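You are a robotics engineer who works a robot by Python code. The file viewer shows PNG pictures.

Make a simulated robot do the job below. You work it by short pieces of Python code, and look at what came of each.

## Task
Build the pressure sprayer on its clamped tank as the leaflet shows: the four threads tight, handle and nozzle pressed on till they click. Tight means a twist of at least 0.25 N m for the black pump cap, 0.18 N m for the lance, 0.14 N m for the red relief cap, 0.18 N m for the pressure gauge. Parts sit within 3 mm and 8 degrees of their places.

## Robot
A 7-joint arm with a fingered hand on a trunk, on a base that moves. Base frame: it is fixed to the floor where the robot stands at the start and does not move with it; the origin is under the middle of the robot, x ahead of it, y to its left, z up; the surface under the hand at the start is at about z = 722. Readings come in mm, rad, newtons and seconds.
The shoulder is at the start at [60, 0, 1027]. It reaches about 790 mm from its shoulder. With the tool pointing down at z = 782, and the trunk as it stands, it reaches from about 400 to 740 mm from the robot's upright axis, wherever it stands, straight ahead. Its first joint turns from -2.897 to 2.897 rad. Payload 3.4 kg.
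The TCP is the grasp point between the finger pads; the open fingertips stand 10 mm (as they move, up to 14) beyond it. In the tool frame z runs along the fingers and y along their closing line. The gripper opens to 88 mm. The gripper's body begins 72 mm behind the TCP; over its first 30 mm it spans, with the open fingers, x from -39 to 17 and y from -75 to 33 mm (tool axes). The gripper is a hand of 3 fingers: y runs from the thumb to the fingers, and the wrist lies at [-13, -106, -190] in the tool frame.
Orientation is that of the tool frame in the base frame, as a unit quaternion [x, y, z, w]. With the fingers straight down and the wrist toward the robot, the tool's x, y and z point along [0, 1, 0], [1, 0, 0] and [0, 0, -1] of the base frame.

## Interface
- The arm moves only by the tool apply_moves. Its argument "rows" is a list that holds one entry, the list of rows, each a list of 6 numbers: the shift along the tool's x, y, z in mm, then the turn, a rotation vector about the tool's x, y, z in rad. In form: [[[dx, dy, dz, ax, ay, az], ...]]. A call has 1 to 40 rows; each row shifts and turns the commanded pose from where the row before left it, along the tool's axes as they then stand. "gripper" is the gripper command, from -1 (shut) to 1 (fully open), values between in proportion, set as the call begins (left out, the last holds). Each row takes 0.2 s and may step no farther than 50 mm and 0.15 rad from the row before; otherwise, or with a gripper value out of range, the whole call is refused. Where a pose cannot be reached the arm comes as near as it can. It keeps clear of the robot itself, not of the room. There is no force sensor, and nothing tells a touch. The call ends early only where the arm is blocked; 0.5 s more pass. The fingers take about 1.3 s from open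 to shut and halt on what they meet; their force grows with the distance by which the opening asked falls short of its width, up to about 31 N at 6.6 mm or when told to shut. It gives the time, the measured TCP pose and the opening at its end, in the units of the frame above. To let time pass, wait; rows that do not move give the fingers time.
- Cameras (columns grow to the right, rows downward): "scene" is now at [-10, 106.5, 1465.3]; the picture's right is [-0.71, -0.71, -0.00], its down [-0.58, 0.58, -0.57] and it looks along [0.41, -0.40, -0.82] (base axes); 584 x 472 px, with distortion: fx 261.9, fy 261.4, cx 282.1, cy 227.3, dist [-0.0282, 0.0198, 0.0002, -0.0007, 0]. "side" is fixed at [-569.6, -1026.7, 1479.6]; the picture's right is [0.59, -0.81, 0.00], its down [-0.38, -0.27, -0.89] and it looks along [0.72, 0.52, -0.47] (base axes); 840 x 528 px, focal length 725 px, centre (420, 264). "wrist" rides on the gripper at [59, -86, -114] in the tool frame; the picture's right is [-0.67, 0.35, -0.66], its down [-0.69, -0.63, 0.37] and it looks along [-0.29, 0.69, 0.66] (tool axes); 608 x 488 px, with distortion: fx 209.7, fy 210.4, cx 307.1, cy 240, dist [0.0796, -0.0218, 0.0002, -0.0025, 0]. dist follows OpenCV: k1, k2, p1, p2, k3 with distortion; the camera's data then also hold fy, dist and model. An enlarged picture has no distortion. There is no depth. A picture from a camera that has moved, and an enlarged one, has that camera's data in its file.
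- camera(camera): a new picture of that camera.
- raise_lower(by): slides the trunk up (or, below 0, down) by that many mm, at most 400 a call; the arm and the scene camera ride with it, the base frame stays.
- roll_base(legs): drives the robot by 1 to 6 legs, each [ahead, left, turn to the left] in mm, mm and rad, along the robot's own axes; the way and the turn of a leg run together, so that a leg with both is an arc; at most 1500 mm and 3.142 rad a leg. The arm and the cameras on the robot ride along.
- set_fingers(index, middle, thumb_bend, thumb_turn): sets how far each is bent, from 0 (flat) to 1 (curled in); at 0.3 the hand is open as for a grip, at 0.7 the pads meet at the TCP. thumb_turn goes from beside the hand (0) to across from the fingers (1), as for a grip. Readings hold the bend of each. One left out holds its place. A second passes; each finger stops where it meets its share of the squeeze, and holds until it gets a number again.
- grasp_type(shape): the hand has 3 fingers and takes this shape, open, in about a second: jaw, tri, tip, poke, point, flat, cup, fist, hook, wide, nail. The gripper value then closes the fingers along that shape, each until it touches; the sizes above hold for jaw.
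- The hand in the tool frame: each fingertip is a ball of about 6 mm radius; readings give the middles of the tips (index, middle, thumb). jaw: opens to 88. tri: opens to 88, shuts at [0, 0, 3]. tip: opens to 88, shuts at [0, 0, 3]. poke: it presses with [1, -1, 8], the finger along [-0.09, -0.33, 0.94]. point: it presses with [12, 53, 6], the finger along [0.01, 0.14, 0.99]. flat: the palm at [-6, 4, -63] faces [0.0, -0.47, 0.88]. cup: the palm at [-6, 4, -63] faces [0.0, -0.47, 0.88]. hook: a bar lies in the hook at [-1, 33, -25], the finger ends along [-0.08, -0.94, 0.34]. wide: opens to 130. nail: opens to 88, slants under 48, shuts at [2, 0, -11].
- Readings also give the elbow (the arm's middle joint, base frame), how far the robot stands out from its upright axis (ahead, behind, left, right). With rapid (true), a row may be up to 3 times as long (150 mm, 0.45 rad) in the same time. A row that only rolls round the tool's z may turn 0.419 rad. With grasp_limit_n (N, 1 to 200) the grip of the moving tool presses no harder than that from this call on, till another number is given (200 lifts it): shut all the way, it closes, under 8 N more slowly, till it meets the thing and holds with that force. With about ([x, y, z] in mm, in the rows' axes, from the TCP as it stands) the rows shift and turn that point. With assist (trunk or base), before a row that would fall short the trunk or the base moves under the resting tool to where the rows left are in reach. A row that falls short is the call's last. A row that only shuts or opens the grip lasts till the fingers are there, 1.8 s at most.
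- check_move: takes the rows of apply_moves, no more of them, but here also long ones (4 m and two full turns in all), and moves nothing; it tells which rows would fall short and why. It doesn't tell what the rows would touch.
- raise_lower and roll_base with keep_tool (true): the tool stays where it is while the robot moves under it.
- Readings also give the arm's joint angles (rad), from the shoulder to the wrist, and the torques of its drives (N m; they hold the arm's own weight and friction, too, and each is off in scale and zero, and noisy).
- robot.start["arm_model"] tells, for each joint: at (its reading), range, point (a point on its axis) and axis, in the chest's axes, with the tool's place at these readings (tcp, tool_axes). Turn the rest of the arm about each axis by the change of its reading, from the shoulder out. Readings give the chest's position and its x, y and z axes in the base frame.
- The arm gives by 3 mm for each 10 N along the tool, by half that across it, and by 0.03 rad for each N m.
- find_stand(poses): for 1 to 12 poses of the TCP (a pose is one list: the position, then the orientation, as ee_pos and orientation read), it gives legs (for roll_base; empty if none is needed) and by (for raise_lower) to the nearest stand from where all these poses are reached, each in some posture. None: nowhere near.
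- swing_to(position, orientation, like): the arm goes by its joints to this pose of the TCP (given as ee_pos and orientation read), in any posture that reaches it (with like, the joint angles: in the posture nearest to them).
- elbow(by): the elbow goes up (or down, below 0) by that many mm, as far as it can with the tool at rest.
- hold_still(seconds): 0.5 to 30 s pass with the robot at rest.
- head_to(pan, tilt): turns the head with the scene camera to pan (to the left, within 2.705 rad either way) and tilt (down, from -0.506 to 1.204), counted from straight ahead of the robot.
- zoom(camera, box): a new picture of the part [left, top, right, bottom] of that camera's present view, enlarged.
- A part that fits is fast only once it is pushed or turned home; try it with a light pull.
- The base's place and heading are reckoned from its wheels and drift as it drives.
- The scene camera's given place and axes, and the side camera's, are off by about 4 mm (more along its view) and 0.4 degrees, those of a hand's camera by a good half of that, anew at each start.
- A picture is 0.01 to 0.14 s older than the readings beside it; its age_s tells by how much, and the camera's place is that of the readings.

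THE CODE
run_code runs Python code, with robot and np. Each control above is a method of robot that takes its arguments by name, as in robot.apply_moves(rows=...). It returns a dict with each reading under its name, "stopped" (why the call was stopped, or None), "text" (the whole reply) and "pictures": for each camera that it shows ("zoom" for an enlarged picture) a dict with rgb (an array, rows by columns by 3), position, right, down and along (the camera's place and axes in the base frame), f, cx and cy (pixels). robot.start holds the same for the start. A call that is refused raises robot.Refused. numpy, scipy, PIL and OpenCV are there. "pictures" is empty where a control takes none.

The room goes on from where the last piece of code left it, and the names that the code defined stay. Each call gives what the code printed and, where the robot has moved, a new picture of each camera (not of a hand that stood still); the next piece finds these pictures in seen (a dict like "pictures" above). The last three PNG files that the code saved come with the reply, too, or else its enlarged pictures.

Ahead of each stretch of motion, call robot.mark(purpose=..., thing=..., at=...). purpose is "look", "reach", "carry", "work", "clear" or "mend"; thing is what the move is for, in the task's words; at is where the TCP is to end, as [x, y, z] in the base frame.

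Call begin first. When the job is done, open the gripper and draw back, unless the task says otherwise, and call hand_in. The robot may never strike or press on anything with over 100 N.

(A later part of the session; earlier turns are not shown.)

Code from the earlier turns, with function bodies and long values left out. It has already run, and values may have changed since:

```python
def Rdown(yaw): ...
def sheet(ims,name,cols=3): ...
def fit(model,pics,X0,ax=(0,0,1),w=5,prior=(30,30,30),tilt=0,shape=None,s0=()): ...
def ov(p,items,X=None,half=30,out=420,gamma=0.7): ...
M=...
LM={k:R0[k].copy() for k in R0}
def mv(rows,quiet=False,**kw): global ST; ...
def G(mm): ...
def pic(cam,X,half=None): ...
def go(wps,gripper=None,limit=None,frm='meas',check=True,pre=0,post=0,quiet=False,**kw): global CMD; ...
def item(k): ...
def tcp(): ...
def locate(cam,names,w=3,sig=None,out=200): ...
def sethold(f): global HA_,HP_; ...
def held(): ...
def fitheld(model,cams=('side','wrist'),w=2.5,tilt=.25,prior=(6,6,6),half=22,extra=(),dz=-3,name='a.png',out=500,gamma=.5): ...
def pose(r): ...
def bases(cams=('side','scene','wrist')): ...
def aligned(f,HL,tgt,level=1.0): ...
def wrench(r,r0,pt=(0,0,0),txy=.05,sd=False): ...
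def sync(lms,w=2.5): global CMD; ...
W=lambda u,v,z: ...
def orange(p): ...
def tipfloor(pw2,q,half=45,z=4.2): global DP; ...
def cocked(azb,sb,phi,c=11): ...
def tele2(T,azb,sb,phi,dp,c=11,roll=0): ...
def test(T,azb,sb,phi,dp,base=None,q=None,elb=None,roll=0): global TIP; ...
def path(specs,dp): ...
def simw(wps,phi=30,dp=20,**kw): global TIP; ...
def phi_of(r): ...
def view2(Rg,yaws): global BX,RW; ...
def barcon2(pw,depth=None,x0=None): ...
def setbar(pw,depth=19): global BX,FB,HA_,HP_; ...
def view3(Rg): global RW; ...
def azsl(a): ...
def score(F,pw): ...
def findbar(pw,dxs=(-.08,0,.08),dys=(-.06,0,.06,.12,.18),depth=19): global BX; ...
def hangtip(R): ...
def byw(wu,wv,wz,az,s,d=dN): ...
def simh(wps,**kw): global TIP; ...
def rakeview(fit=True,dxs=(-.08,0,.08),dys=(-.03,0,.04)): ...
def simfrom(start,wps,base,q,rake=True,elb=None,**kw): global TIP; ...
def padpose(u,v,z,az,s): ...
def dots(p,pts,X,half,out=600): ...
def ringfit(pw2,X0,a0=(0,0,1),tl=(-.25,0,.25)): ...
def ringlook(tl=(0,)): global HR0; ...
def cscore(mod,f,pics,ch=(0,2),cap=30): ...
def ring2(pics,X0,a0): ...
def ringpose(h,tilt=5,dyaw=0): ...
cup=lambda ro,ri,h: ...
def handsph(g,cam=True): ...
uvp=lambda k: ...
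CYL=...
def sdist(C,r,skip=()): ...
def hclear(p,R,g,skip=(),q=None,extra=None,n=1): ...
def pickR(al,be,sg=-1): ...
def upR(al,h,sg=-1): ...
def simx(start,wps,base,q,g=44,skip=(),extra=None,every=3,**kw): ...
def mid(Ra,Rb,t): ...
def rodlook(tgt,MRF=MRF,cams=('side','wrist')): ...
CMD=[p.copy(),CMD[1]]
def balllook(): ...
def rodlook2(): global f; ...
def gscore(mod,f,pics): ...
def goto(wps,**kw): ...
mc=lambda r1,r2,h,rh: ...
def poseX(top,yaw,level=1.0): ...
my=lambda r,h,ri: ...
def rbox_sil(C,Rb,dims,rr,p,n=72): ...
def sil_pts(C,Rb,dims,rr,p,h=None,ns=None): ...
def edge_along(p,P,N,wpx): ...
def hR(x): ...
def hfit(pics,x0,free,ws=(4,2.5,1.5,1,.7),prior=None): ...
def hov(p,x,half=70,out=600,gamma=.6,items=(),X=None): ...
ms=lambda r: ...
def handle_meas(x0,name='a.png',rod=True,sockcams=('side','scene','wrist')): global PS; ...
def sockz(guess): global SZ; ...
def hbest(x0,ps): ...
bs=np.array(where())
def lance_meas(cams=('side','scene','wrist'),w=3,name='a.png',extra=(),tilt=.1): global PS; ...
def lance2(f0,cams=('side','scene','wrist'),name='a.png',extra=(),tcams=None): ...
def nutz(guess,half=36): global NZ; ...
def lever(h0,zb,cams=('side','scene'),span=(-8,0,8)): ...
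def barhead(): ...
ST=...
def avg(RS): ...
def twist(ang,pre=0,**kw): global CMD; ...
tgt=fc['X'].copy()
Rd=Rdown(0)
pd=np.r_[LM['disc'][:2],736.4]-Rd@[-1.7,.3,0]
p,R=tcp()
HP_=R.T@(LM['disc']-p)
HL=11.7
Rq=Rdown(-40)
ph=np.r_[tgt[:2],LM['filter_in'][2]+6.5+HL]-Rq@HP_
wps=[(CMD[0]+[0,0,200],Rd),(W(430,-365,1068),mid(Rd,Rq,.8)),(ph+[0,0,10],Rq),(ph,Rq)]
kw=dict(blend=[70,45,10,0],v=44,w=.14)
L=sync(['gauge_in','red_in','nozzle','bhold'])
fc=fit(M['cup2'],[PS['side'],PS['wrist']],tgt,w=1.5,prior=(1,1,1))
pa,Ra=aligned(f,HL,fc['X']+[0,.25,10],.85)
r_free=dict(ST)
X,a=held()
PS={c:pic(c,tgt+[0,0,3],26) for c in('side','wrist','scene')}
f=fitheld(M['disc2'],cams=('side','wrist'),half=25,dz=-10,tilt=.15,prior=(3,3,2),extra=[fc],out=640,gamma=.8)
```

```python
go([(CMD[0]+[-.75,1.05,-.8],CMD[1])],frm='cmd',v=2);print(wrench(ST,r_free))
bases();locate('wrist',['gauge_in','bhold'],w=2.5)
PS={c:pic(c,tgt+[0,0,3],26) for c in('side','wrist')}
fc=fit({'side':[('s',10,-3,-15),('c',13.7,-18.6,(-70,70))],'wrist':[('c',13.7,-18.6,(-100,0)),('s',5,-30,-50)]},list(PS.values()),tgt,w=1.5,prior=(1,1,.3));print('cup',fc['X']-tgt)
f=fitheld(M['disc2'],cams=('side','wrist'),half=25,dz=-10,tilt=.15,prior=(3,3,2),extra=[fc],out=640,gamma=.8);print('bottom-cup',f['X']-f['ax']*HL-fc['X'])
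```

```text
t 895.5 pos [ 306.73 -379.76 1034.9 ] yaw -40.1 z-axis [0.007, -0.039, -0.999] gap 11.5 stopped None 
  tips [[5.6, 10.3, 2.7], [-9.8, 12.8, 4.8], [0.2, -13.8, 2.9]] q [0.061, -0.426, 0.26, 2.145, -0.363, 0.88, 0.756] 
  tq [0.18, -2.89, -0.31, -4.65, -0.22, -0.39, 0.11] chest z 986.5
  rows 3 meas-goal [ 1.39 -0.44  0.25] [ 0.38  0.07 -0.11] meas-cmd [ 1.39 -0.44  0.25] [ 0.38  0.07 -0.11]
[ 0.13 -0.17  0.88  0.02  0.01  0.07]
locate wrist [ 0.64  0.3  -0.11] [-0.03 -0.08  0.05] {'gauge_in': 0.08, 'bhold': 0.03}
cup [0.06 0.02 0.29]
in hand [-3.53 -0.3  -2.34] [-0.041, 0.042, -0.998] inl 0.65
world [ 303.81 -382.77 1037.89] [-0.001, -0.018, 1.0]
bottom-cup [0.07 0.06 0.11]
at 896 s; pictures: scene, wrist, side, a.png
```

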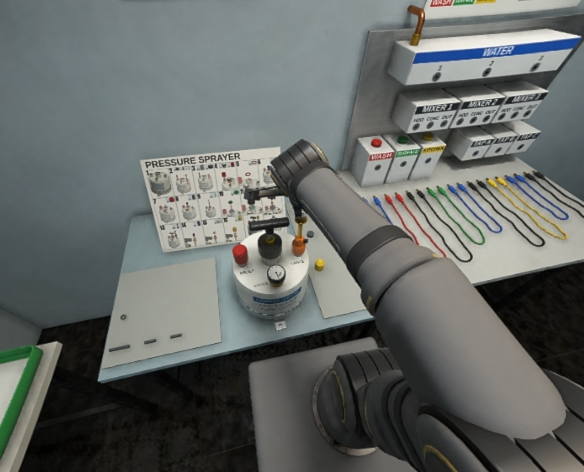

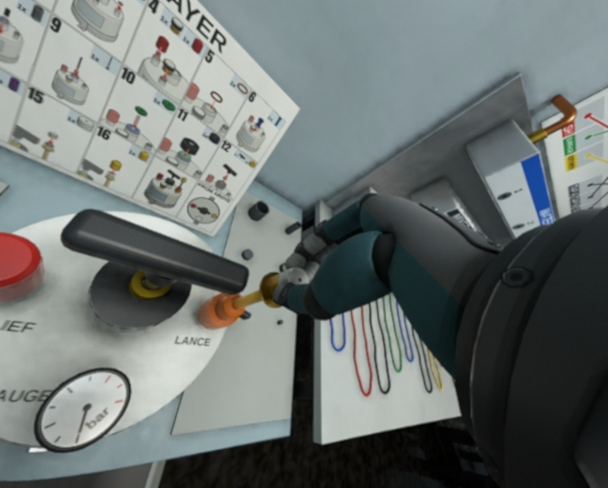

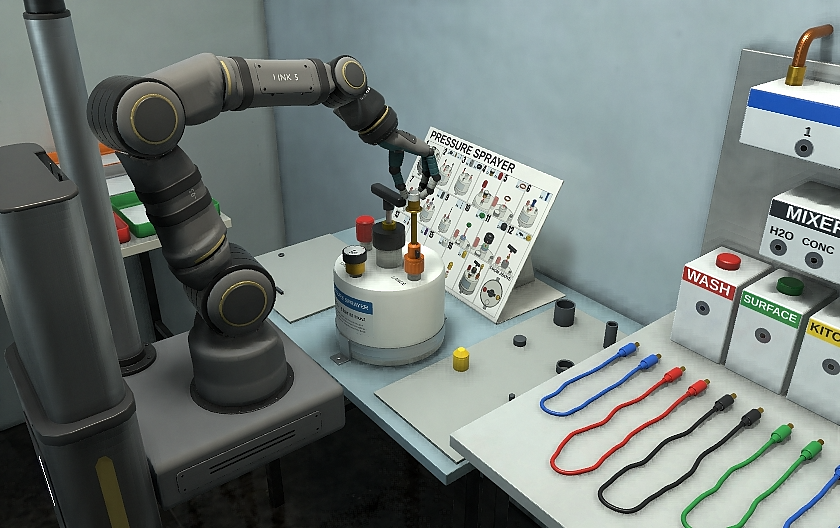

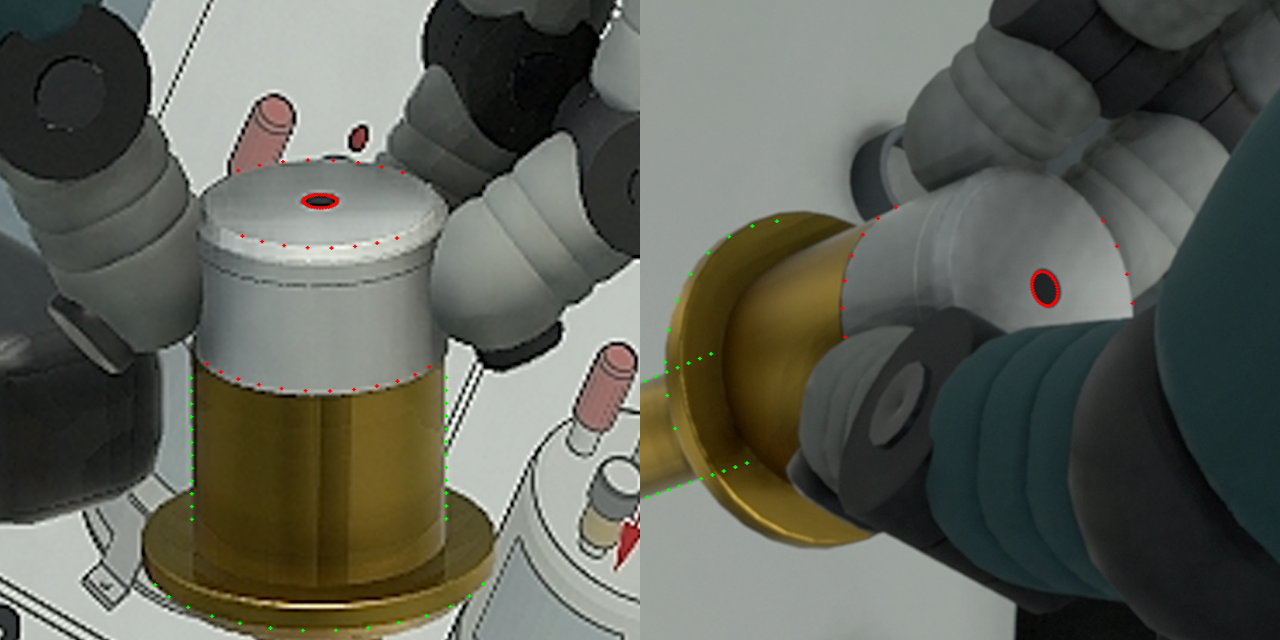

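```python
p0=CMD[0].copy();robot.mark(purpose='clear',thing='white disc',at=(p0+[0,0,28]).tolist())
mv([[0.]*6],quiet=True,gripper=G(40),grasp_limit_n=200)
bases();locate('wrist',['gauge_in','bhold'],w=2.5);PS={c:pic(c,tgt+[0,0,3],26) for c in('side','wrist')}
fd=fit(M['disc2'],list(PS.values()),f['X'],w=2,tilt=.1,prior=(2,2,2));print('disc',fd['X']-fc['X'],fd['ax'],fd['inl'])
sheet([ov(PS[c],[fd,fc],tgt,24,560,.8) for c in PS],'a.png')
CYL['lance']=(392,-292,14,1039);qn=np.array(ST['joint angles'])
for yw in(15,30,45):
    Rz=Rdown(yw);pz=LM['nozzle']-[0,0,10.5]-Rz@[-1.5,.3,0];print('yaw',yw)
    wps=[(p0+[0,0,28],CMD[1]),(W(430,-405,1045),mid(CMD[1],Rz,.6)),(pz+W(0,-12,160),Rz),(pz+[0,0,28],Rz),(pz,Rz)]
    o=simx(CMD,wps,bs,qn,g=40,skip=('nozzle',),every=2,blend=[10,60,50,0,0],v=44,w=.14);print(hclear(pz,Rz,40,q=(o[-1][2],bs),n=5))
```

```text
locate wrist [ 0.62  0.35 -0.14] [-0.03 -0.07  0.06] {'gauge_in': 0.08, 'bhold': 0.03}
disc [-0.19 -0.35 11.87] [ 0.01 -0.02  1.  ] 0.6486486486486487
yaw 15
rows 14 min clear (8, 'tip', 'lance') max err 0.0 q end [-0.11  0.52 -0.54  2.23  1.63  0.74 -2.33] limit margin [2.54 1.02 1.83 0.32 1.23 1.09 0.68] min|q6| 0.72
   [(8, 'tip', 'lance'), (16, 'tip', 'lance'), (64, 'tip', 'lance'), (86, 'fing', 'lance'), (66, 'tip', 'tank'), (42, 'fing', 'tank'), (32, 'tip', 'matR'), (18, 'tip', 'matR')]
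[(5, 'tip', 'nozzle'), (18, 'tip', 'matR'), (22, 'tip', 'table'), (38, 'fing', 'tank'), (57, 'fing', 'lance')]
yaw 30
rows 15 min clear (8, 'tip', 'lance') max err 0.0 q end [-0.08  0.59 -0.56  2.12  1.43  0.9  -2.37] limit margin [2.51 1.02 1.78 0.44 1.43 1.02 0.63] min|q6| 0.79
   [(8, 'tip', 'lance'), (14, 'tip', 'lance'), (53, 'tip', 'lance'), (85, 'fing', 'lance'), (71, 'fing', 'lance'), (46, 'fing', 'tank'), (29, 'fing', 'tank'), (18, 'tip', 'matR'), (18, 'tip', 'matR')]
[(4, 'tip', 'nozzle'), (18, 'tip', 'matR'), (22, 'tip', 'table'), (27, 'fing', 'tank'), (51, 'fing', 'lance')]
yaw 45
rows 17 min clear (8, 'tip', 'lance') max err 0.0 q end [-0.07  0.67 -0.58  2.    1.28  1.05 -2.45] limit margin [2.48 1.02 1.73 0.45 1.58 0.8  0.55] min|q6| 0.80
   [(8, 'tip', 'lance'), (13, 'tip', 'lance'), (40, 'tip', 'lance'), (72, 'tip', 'lance'), (77, 'fing', 'lance'), (63, 'fing', 'lance'), (38, 'fing', 'tank'), (20, 'fing', 'tank'), (18, 'tip', 'matR'), (18, 'tip', 'matR')]
[(3, 'tip', 'nozzle'), (18, 'tip', 'matR'), (19, 'fing', 'tank'), (22, 'tip', 'table'), (41, 'fing', 'lance')]
at 897 s; pictures: scene, wrist, side, a.png
```

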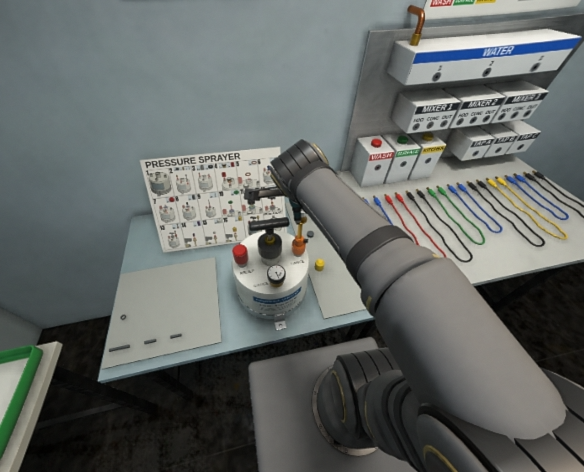

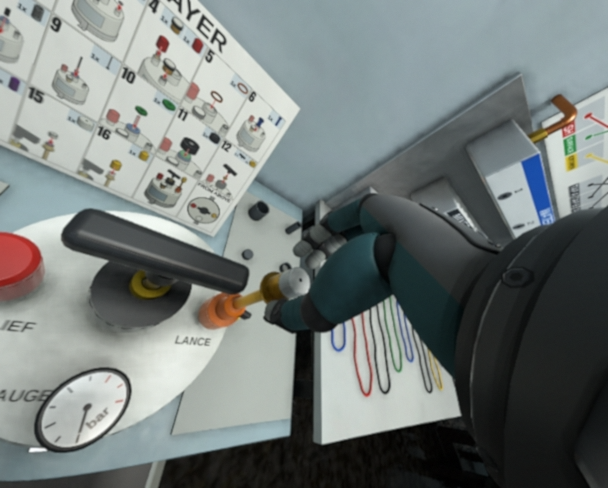

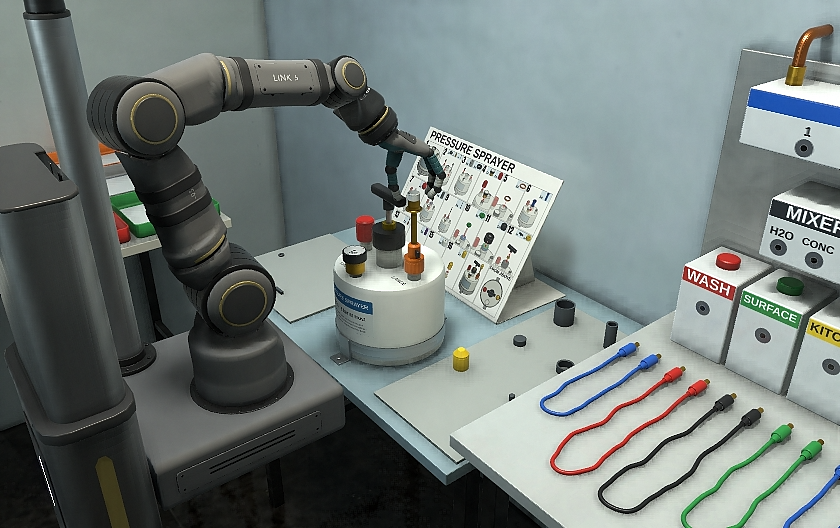

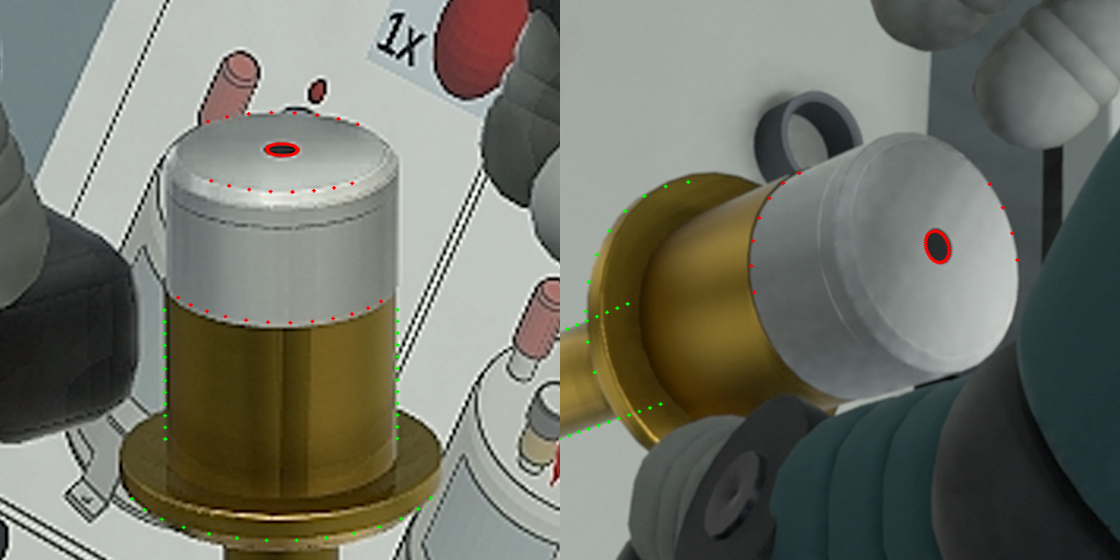

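```python
Rz=Rdown(16);pz=LM['nozzle']-[0,0,11]-Rz@[-1.5,.3,0]
wps=[(p0+[0,0,32],CMD[1]),(W(430,-405,1050),mid(CMD[1],Rz,.6)),(pz+W(0,-12,160),Rz),(pz+[0,0,28],Rz)]
robot.mark(purpose='reach',thing='yellow nozzle',at=(pz+[0,0,28]).tolist())
go(wps,frm='cmd',blend=[10,60,50,0],v=44,w=.14)
bases();pw=pic('wrist',LM['nozzle']-[0,0,12],35);ps_=pic('side',LM['nozzle']-[0,0,15],30)
L=sync(['nozzle'])
sheet([ov(pic(c,LM['nozzle']-[0,0,15],35),[item('nozzle')],LM['nozzle']-[0,0,12],40,500,.7) for c in('wrist','side','scene')],'a.png')
```

```text
t 900.3 pos [ 314.6  -474.91  781.3 ] yaw 16.1 z-axis [-0.001, -0.002, -1.0] gap 37.1 stopped None 
  tips [[5.5, 25.8, 2.4], [-10.3, 27.3, 5.1], [-1.3, -26.9, 3.1]] q [-0.188, 0.445, -0.632, 2.229, 1.501, 0.754, -2.208] 
  tq [0.11, -8.12, -1.34, -2.87, 0.32, 0.26, 0.04] chest z 986.5
  rows 13 meas-goal [ 0.24 -0.94  0.26] [-0.09  0.07  0.11] meas-cmd [ 0.24 -0.94  0.26] [-0.09  0.07  0.11]
locate wrist [-0.19  0.08 -0.04] [ 0.01  0.02 -0.  ] {'nozzle': 0.03}
sync [ 0.03 -0.89  0.09] [-0.08  0.1   0.1 ] vs reading [-0.21  0.05 -0.18]
at 900 s; pictures: scene, wrist, side, a.png
```

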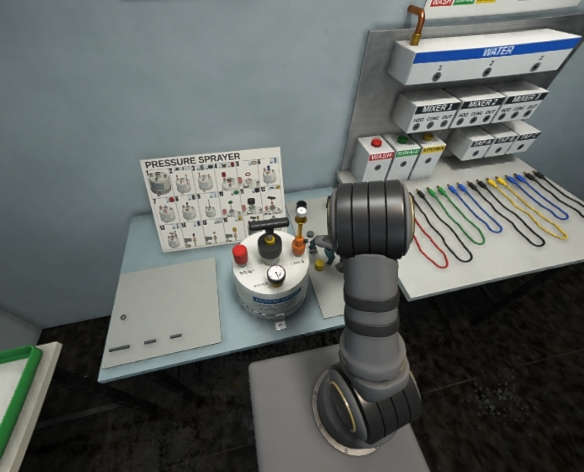

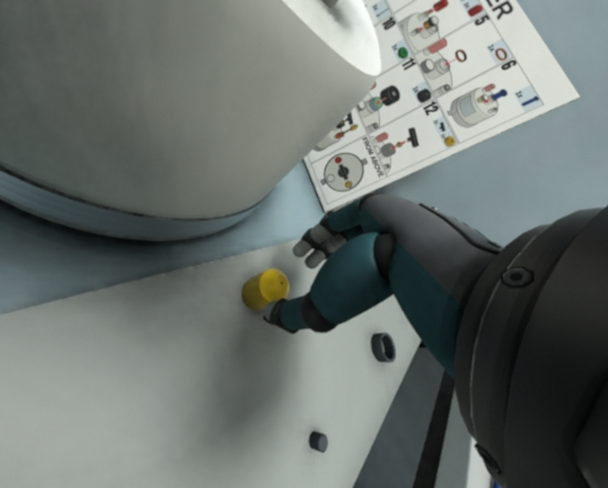

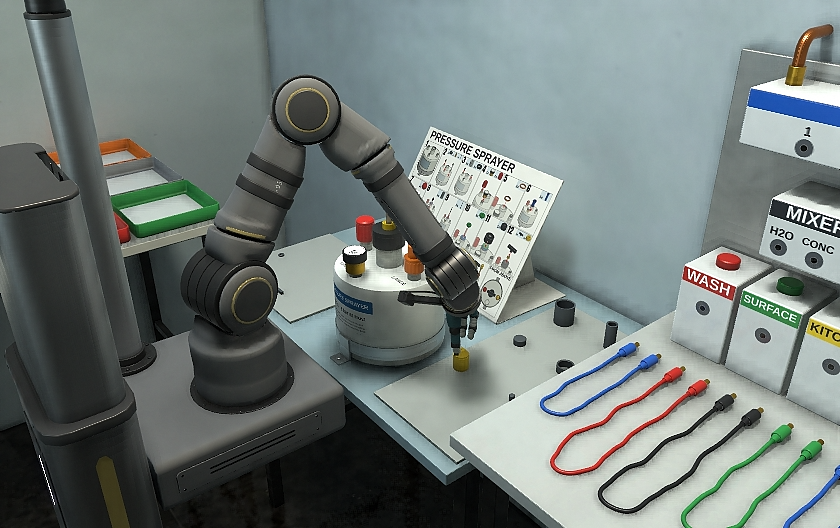

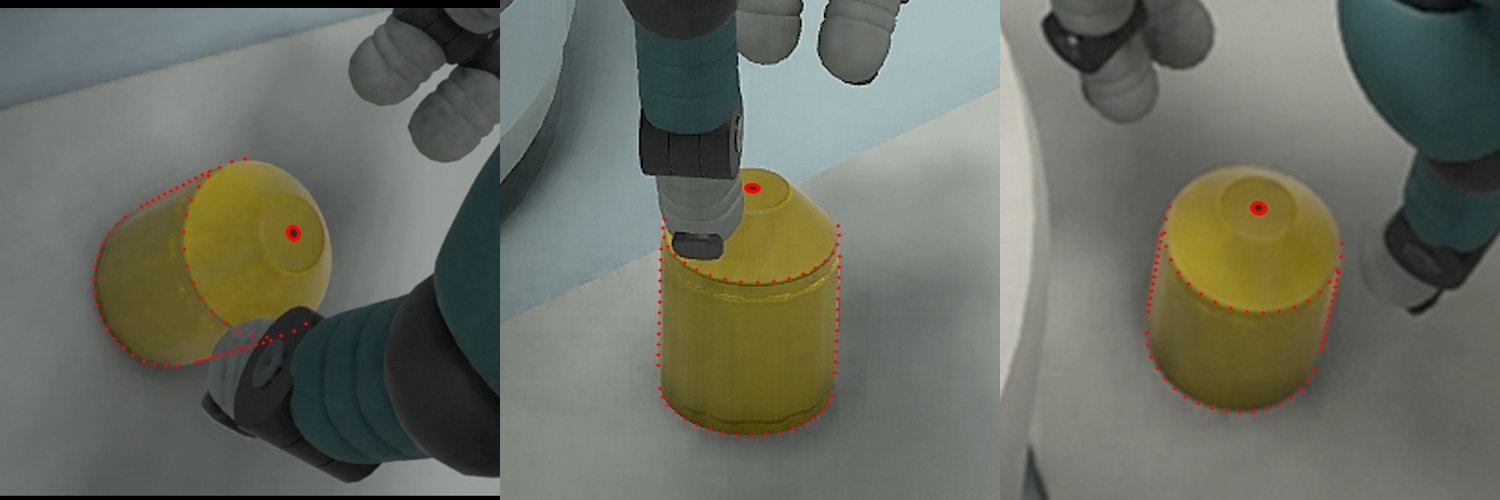

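```python
robot.mark(purpose='reach',thing='yellow nozzle',at=pz.tolist())
goto([(pz,Rz)],v=12,gripper=G(36))
mv([[0.]*6]*2,gripper=G(19))
bases();HP_=np.array([-1.6,.3,-11.]);HA_=np.array([0,0,-1.]);HL=38.
M['noz2']={'side':[('c',1,0,'a'),('c',6,0,(100,260)),('c',14.08,-38,(-80,80)),('s',14.2,-24,-35)],'scene':[('c',1,0,'a'),('c',14.08,-38,(-80,80)),('s',14.2,-26,-35)],'wrist':[('c',1,0,'a'),('c',14.08,-38,(-85,0)),('c',14.08,-8.3,(-90,0)),('s',14.2,-20,-35,-1)]}
X,a=held();PS={c:pic(c,X-[0,0,16],34) for c in('side','wrist','scene')}
f=fitheld(M['noz2'],cams=('side','wrist'),half=34,dz=-16,tilt=.05,prior=(3,3,2),gamma=.7);print(f['X']-LM['nozzle'])
```

```text
t 902.5 pos [ 313.22 -472.5   752.4 ] yaw 16.1 z-axis [-0.001, -0.002, -1.0] gap 35.1 stopped None 
  tips [[3.9, 23.6, 3.4], [-10.4, 24.1, 4.2], [0.2, -25.4, 2.8]] q [-0.15, 0.538, -0.583, 2.224, 1.628, 0.764, -2.328] 
  tq [-0.12, -9.17, -1.41, -2.5, 0.31, 0.28, 0.03] chest z 986.5
  rows 5 meas-goal [-1.14  1.47 -0.64] [-0.09  0.07  0.11] meas-cmd [-1.14  1.47 -0.64] [-0.09  0.07  0.11]
t 904.1 pos [ 313.12 -472.4   752.3 ] yaw 16.1 z-axis [-0.001, -0.002, -1.0] gap 20.5 stopped None 
  tips [[5.2, 15.6, 3.4], [-8.9, 16.8, 4.7], [1.1, -16.9, 2.7]] q [-0.15, 0.538, -0.583, 2.225, 1.63, 0.764, -2.328] 
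  tq [0.1, -8.8, -1.52, -2.72, 0.23, 0.35, 0.06] chest z 986.5
in hand [ -3.41  -0.24 -11.74] [-0.008, -0.047, -0.999] inl 0.76
world [ 313.85 -475.73  764.05] [-0.042, -0.019, 0.999]
[-1.21 -0.4   0.01]
at 904 s; pictures: scene, wrist, side, a.png
```

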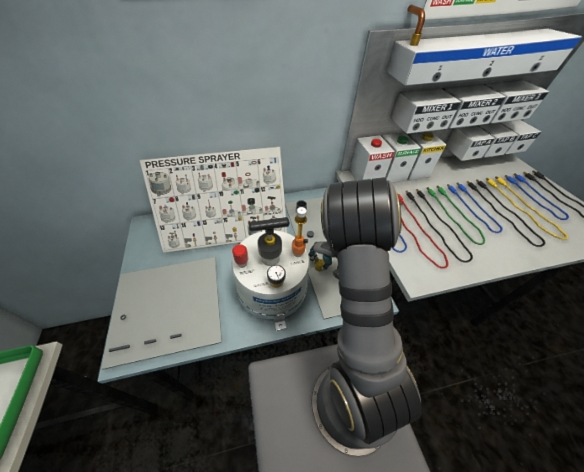

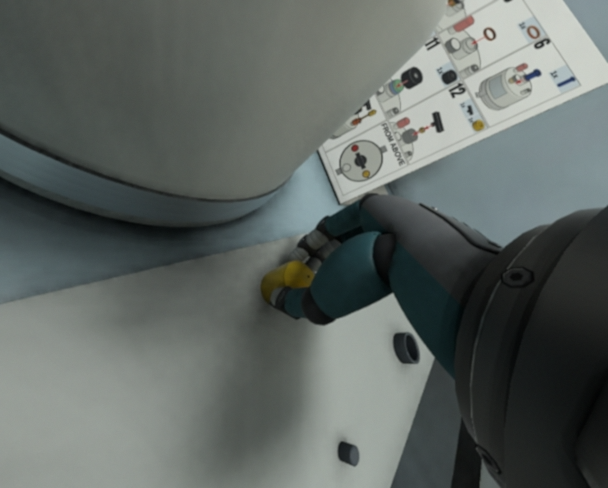

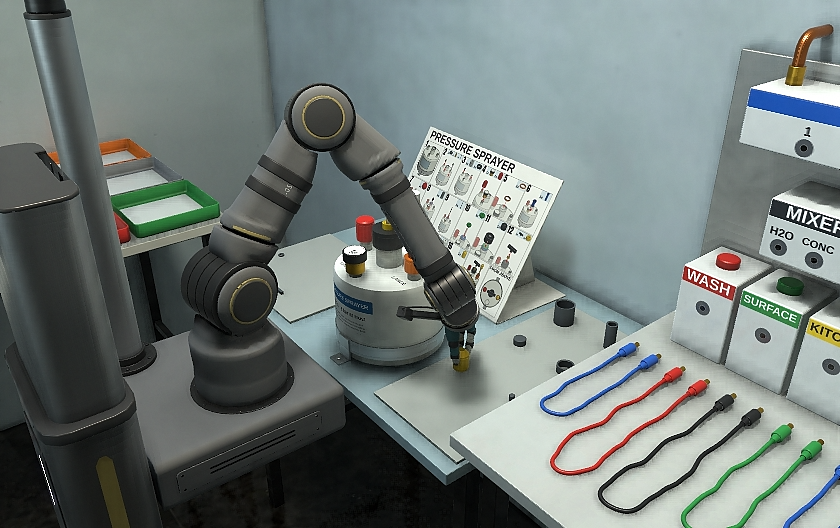

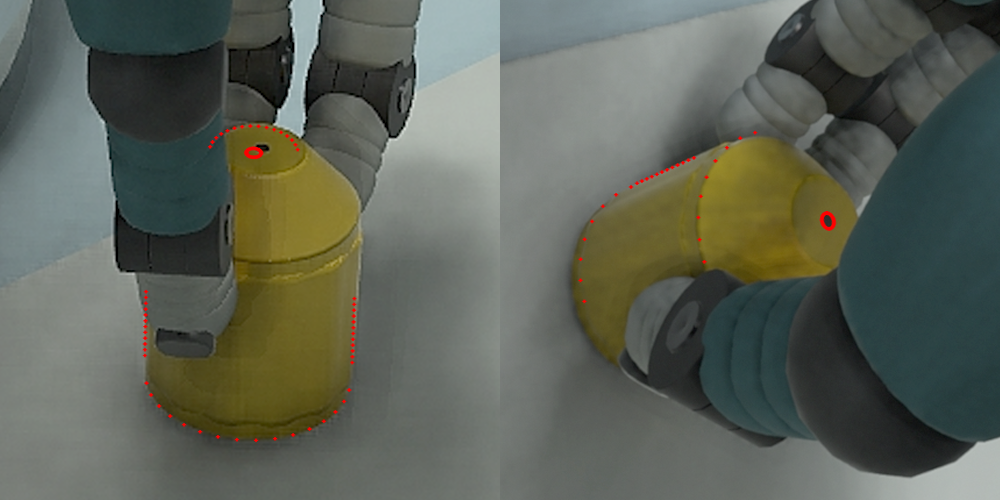

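```python
CYL.pop('nozzle');HA_=np.array([0,0,-1.]);HP_=np.array([-3,0,-11.7]);Rq=Rdown(-35)
ph=np.r_[tgt[:2],tgt[2]+11.8+7.5+HL]-Rq@HP_
wps=[(CMD[0]+W(0,-10,200),Rz),(W(412,-360,1092),mid(Rz,Rq,.75)),(ph+[0,0,10],Rq),(ph,Rq)];kw=dict(blend=[60,40,10,0],v=44,w=.14)
o=simx(CMD,wps,bs,np.array(ST['joint angles']),g=22,skip=('matR','table'),extra=np.array([[-3,0,0,14.],[-3,0,14,14.],[7,0,22,5],[-13,0,22,5],[-3,10,22,5],[-3,-10,22,5]]),every=1,**kw)
if min(x[0][0] for x in o)>2:
    robot.mark(purpose='carry',thing='yellow nozzle',at=ph.tolist())
    go(wps,frm='cmd',**kw)
    L=sync(['gauge_in','red_in','bhold'])
    X,a=held();PS={c:pic(c,X-[0,0,38],44) for c in('side','wrist','scene')}
    M['cup3']={'side':[('s',10,-3,-15),('s',10,1,9),('c',13.7,-18.6,(-70,70))],'wrist':[('c',13.7,-18.6,(-100,0)),('s',5,-30,-50),('c',10,0,(-80,0))]}
    fc=fit(M['cup3'],[PS['side'],PS['wrist']],tgt,w=1.5,prior=(1,1,.3));print('cup',fc['X']-tgt,fc['inl'])
    f=fitheld(M['noz2'],cams=('side','wrist'),half=44,dz=-38,tilt=.15,prior=(3,3,2),extra=[fc],out=760,gamma=.7);print('bottom-cup',f['X']-f['ax']*HL-fc['X'])
```

```text
rows 13 min clear (4, 'part', 'lance') max err 0.0 q end [ 0.1  -0.44  0.22  2.04 -0.21  0.96  0.52] limit margin [2.55 1.02 1.81 0.33 1.3  1.03 0.73] min|q6| 0.75
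   [(38, 'fing', 'tank'), (39, 'fing', 'tank'), (41, 'fing', 'tank'), (51, 'fing', 'tank'), (62, 'part', 'tank'), (63, 'fing', 'lance'), (64, 'part', 'lance'), (58, 'part', 'lance'), (52, 'part', 'lance'), (43, 'part', 'lance'), (24, 'part', 'lance'), (15, 'part', 'lance'), (4, 'part', 'lance'), (4, 'part', 'lance')]
t 908.2 pos [ 304.73 -379.55 1071.3 ] yaw -35.0 z-axis [-0.001, 0.006, -1.0] gap 21.5 stopped None 
  tips [[5.2, 14.5, 2.8], [-8.6, 15.6, 3.6], [0.6, -18.4, 2.2]] q [0.009, -0.428, 0.157, 2.026, -0.248, 0.969, 0.548] 
  tq [0.1, -2.71, -0.36, -5.21, -0.14, -0.46, 0.06] chest z 986.5
  rows 13 meas-goal [-0.68  0.62 -0.09] [ 0.36  0.06 -0.03] meas-cmd [-0.68  0.62 -0.09] [ 0.36  0.06 -0.03]
locate wrist [ 1.02  0.01 -0.16] [-0.08  0.04  0.09] {'gauge_in': 1.33, 'red_in': 0.23, 'bhold': 0.04}
sync [-0.65  0.02  0.68] [0.35 0.06 0.09] vs reading [ 0.03 -0.6   0.77]
cup [-0.38 -0.37  0.61] 0.75
in hand [ -4.07  -1.02 -11.69] [-0.036, 0.01, -0.999] inl 0.75
world [ 301.6  -382.98 1083.75] [-0.011, -0.041, 0.999]
bottom-cup [-1.3   1.59 19.39]
at 908 s; pictures: scene, wrist, side, a.png
```

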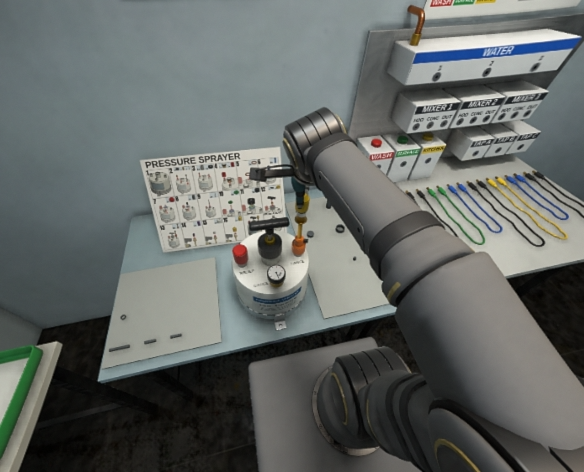

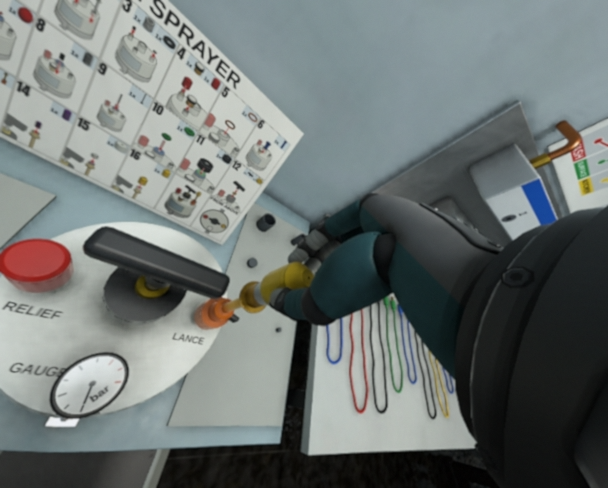

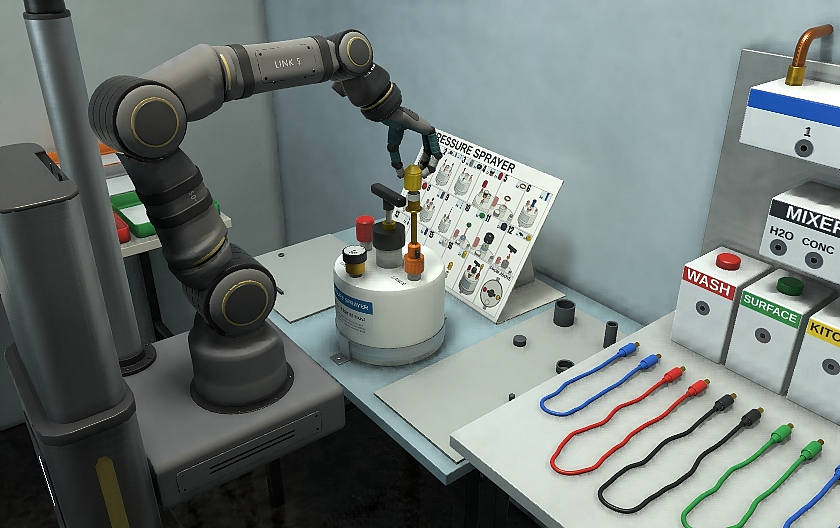

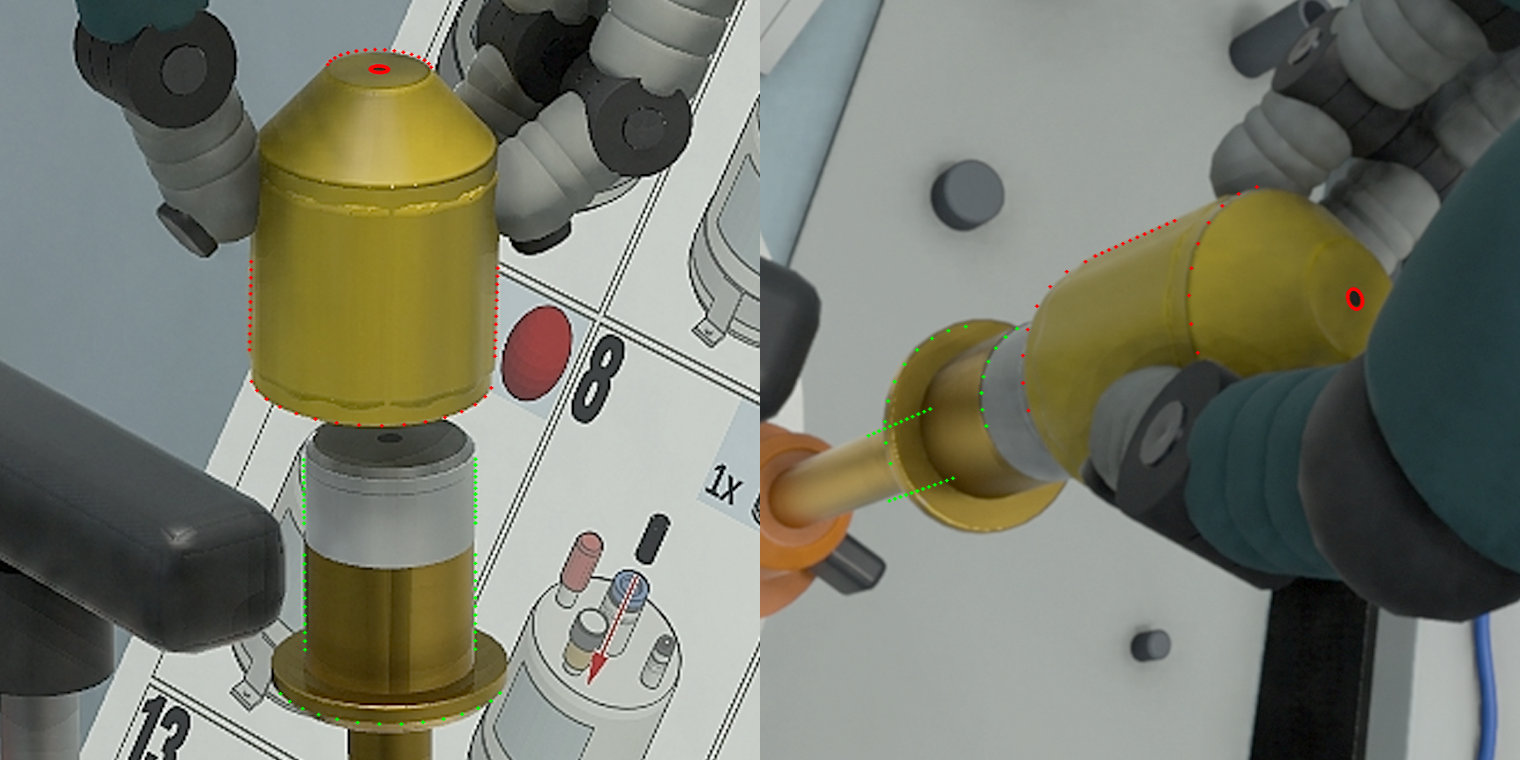

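```python
M['lance_in']=M['cup3'];L=sync(['lance_in','red_in','bhold'])
mn=lambda r,rb,rs:{'side':[('c',1,0,'a'),('c',rb,-38,(-70,70)),('s',r,-22,-34),('c',rs,-8.3,(-50,50))],'wrist':[('c',1,0,'a'),('c',rb,-38,(-80,0)),('c',rs,-8.3,(-80,0)),('s',r,-18,-34,-1)]}
PS={c:pic(c,f['X']-[0,0,30],36) for c in('side','wrist')};ps=list(PS.values())
g_=fit(mn,ps,f['X'],f['ax'],w=1.5,tilt=.15,prior=(3,3,2),s0=(14.1,13.7,14));print(g_['s'],g_['inl']);M['noz2']=g_['model'];sethold(g_)
def noz_meas(half=36,dz=-30,cup=True):
    global PS,fc
    X,a=held();PS={c:pic(c,X+[0,0,dz],half) for c in('side','wrist')}
    if cup:fc=fit(M['cup3'],list(PS.values()),tgt,w=1.5,prior=(1,1,.3));print('cup',fc['X']-tgt,fc['inl'])
    f=fitheld(M['noz2'],cams=('side','wrist'),w=2,half=half,dz=dz,tilt=.15,prior=(3,3,2),extra=[fc],out=700,gamma=.7);print('bottom-cup',f['X']-f['ax']*HL-fc['X']);return f
f=noz_meas(42,-38)
pa,Ra=aligned(f,HL,fc['X']+[0,-.1,14.3],.95)
robot.mark(purpose='carry',thing='yellow nozzle',at=pa.tolist())
go([(pa,Ra)],frm='cmd',v=3,w=.02)
L=sync(['lance_in','red_in','bhold']);f=noz_meas(40,-36)
```

```text
locate wrist [0.36 0.06 0.05] [-0.08 -0.01  0.01] {'lance_in': 0.06, 'red_in': 0.01, 'bhold': 0.03}
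sync [ 0.1   0.27 -0.53] [0.33 0.   0.02] vs reading [ 0.13 -0.33  0.25]
[14.23 14.06 13.96] 0.8243243243243243
in hand [ -3.84  -1.1  -12.01] [-0.025, 0.004, -1.0] inl 0.82
cup [0.04 0.08 0.31] 0.7019230769230769
in hand [ -3.86  -1.05 -12.04] [-0.027, 0.005, -1.0] inl 0.81
world [ 301.78 -382.51 1083.57] [-0.011, -0.031, 0.999]
bottom-cup [-1.53  1.2  19.5 ]
t 909.5 pos [ 307.82 -380.07 1067.3 ] yaw -34.9 z-axis [-0.011, -0.031, -0.999] gap 20.0 stopped None 
  tips [[5.2, 14.5, 2.8], [-10.2, 16.3, 4.4], [0.4, -18.0, 2.9]] q [0.019, -0.419, 0.187, 2.039, -0.288, 0.955, 0.572] 
  tq [0.5, -2.21, -0.16, -4.93, -0.24, -0.34, 0.09] chest z 986.5
  rows 4 meas-goal [1.17 0.36 1.03] [-0.09  0.05  0.12] meas-cmd [1.17 0.36 1.03] [-0.09  0.05  0.12]
locate wrist [ 0.25  0.93 -0.07] [0.04 0.   0.02] {'lance_in': 0.08, 'bhold': 0.02}
sync [0.16 0.01 0.9 ] [-0.09  0.1   0.11] vs reading [-1.01 -0.35 -0.13]
cup [-0.   -0.01  0.37] 0.7596153846153846
in hand [ -4.39  -0.18 -10.55] [-0.015, 0.017, -1.0] inl 0.79
world [ 304.28 -383.6  1077.85] [0.017, 0.009, 1.0]
bottom-cup [-0.06 -1.3  13.7 ]
at 909 s; pictures: scene, wrist, side, a.png
```

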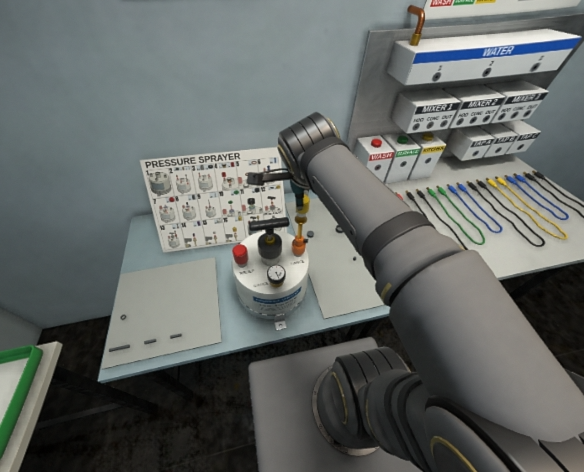

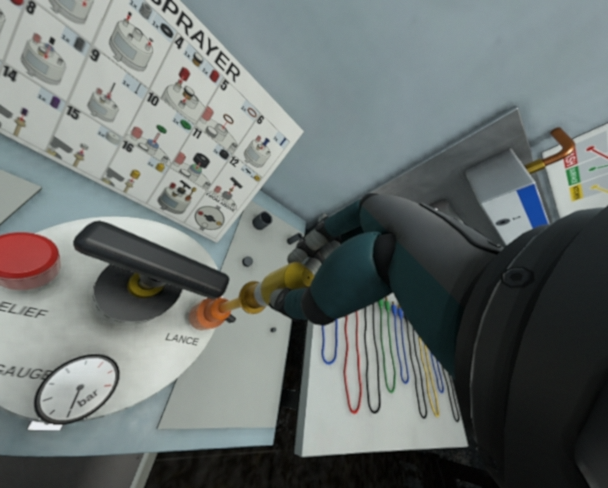

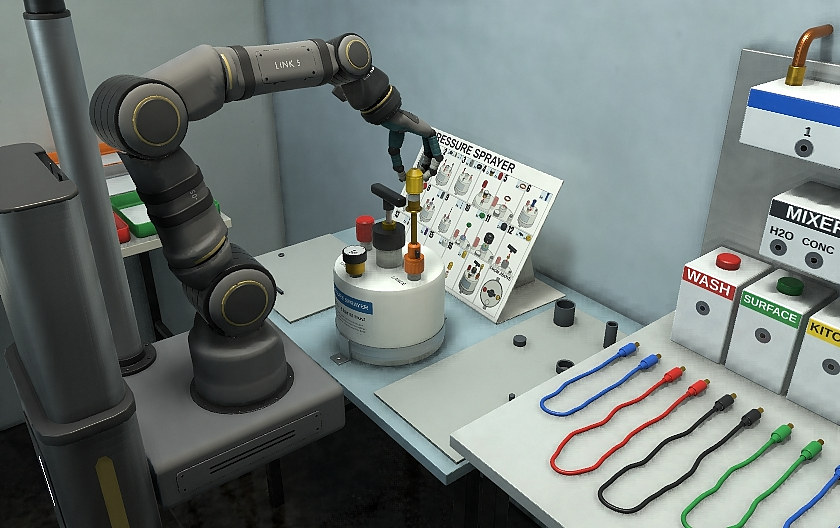

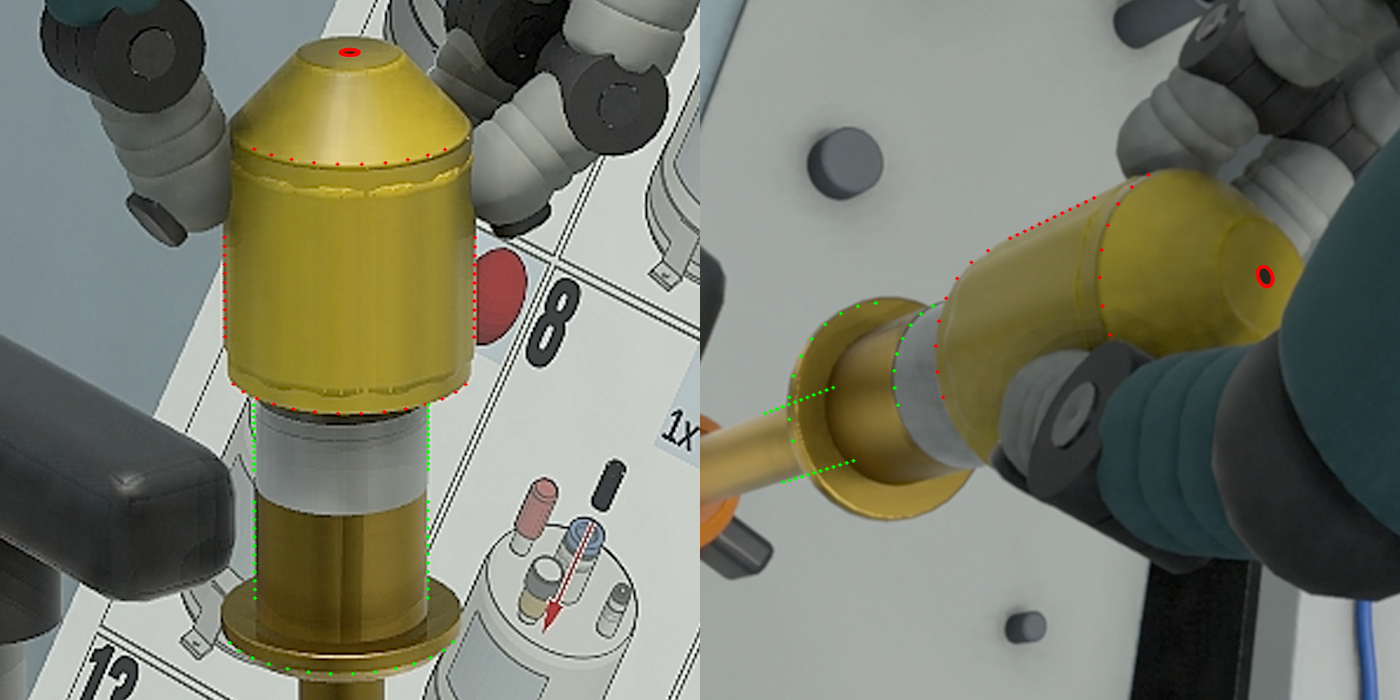

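```python
p0=CMD[0].copy();d=np.array([-.15,1.0,0]);r_free=dict(ST)
go([(p0+d-[0,0,1.5],CMD[1]),(p0+d-[0,0,8],CMD[1])],frm='cmd',v=3,blend=[.5,0],vend=1,quiet=True);w_=wrench(ST,r_free);print(w_)
if w_[2]<2.5:
    go([(p0+d-[0,0,21],CMD[1])],frm='cmd',v=5,quiet=True);print(wrench(ST,r_free))
print(ST['fingertips'],pose(ST)[0]-CMD[0])
M['lance_in']={'side':[('c',13.7,-18.6,(-70,70))],'wrist':[('c',13.7,-18.6,(-100,0)),('s',5,-30,-50)]}
bases();locate('wrist',['lance_in','red_in','bhold'],w=2);f=noz_meas(36,-26,cup=False)
```

```text
[ 0.   -0.44 -0.56 -0.01  0.01 -0.02]
[-0.45 -0.08  2.43 -0.01  0.01 -0.04]
[[5.2, 14.5, 2.8], [-9.8, 16.1, 3.0], [0.7, -18.5, 2.3]] [ 0.45 -1.44 -0.07]
locate wrist [-0.53  0.1  -0.08] [-0.   -0.03 -0.03] {'lance_in': 0.09, 'bhold': 0.03}
in hand [ -4.19  -1.31 -12.82] [-0.033, 0.013, -0.999] inl 0.80
world [ 303.72 -382.78 1058.73] [0.003, -0.004, 1.0]
bottom-cup [-0.06 -0.01 -5.43]
at 912 s; pictures: scene, wrist, side, a.png
```

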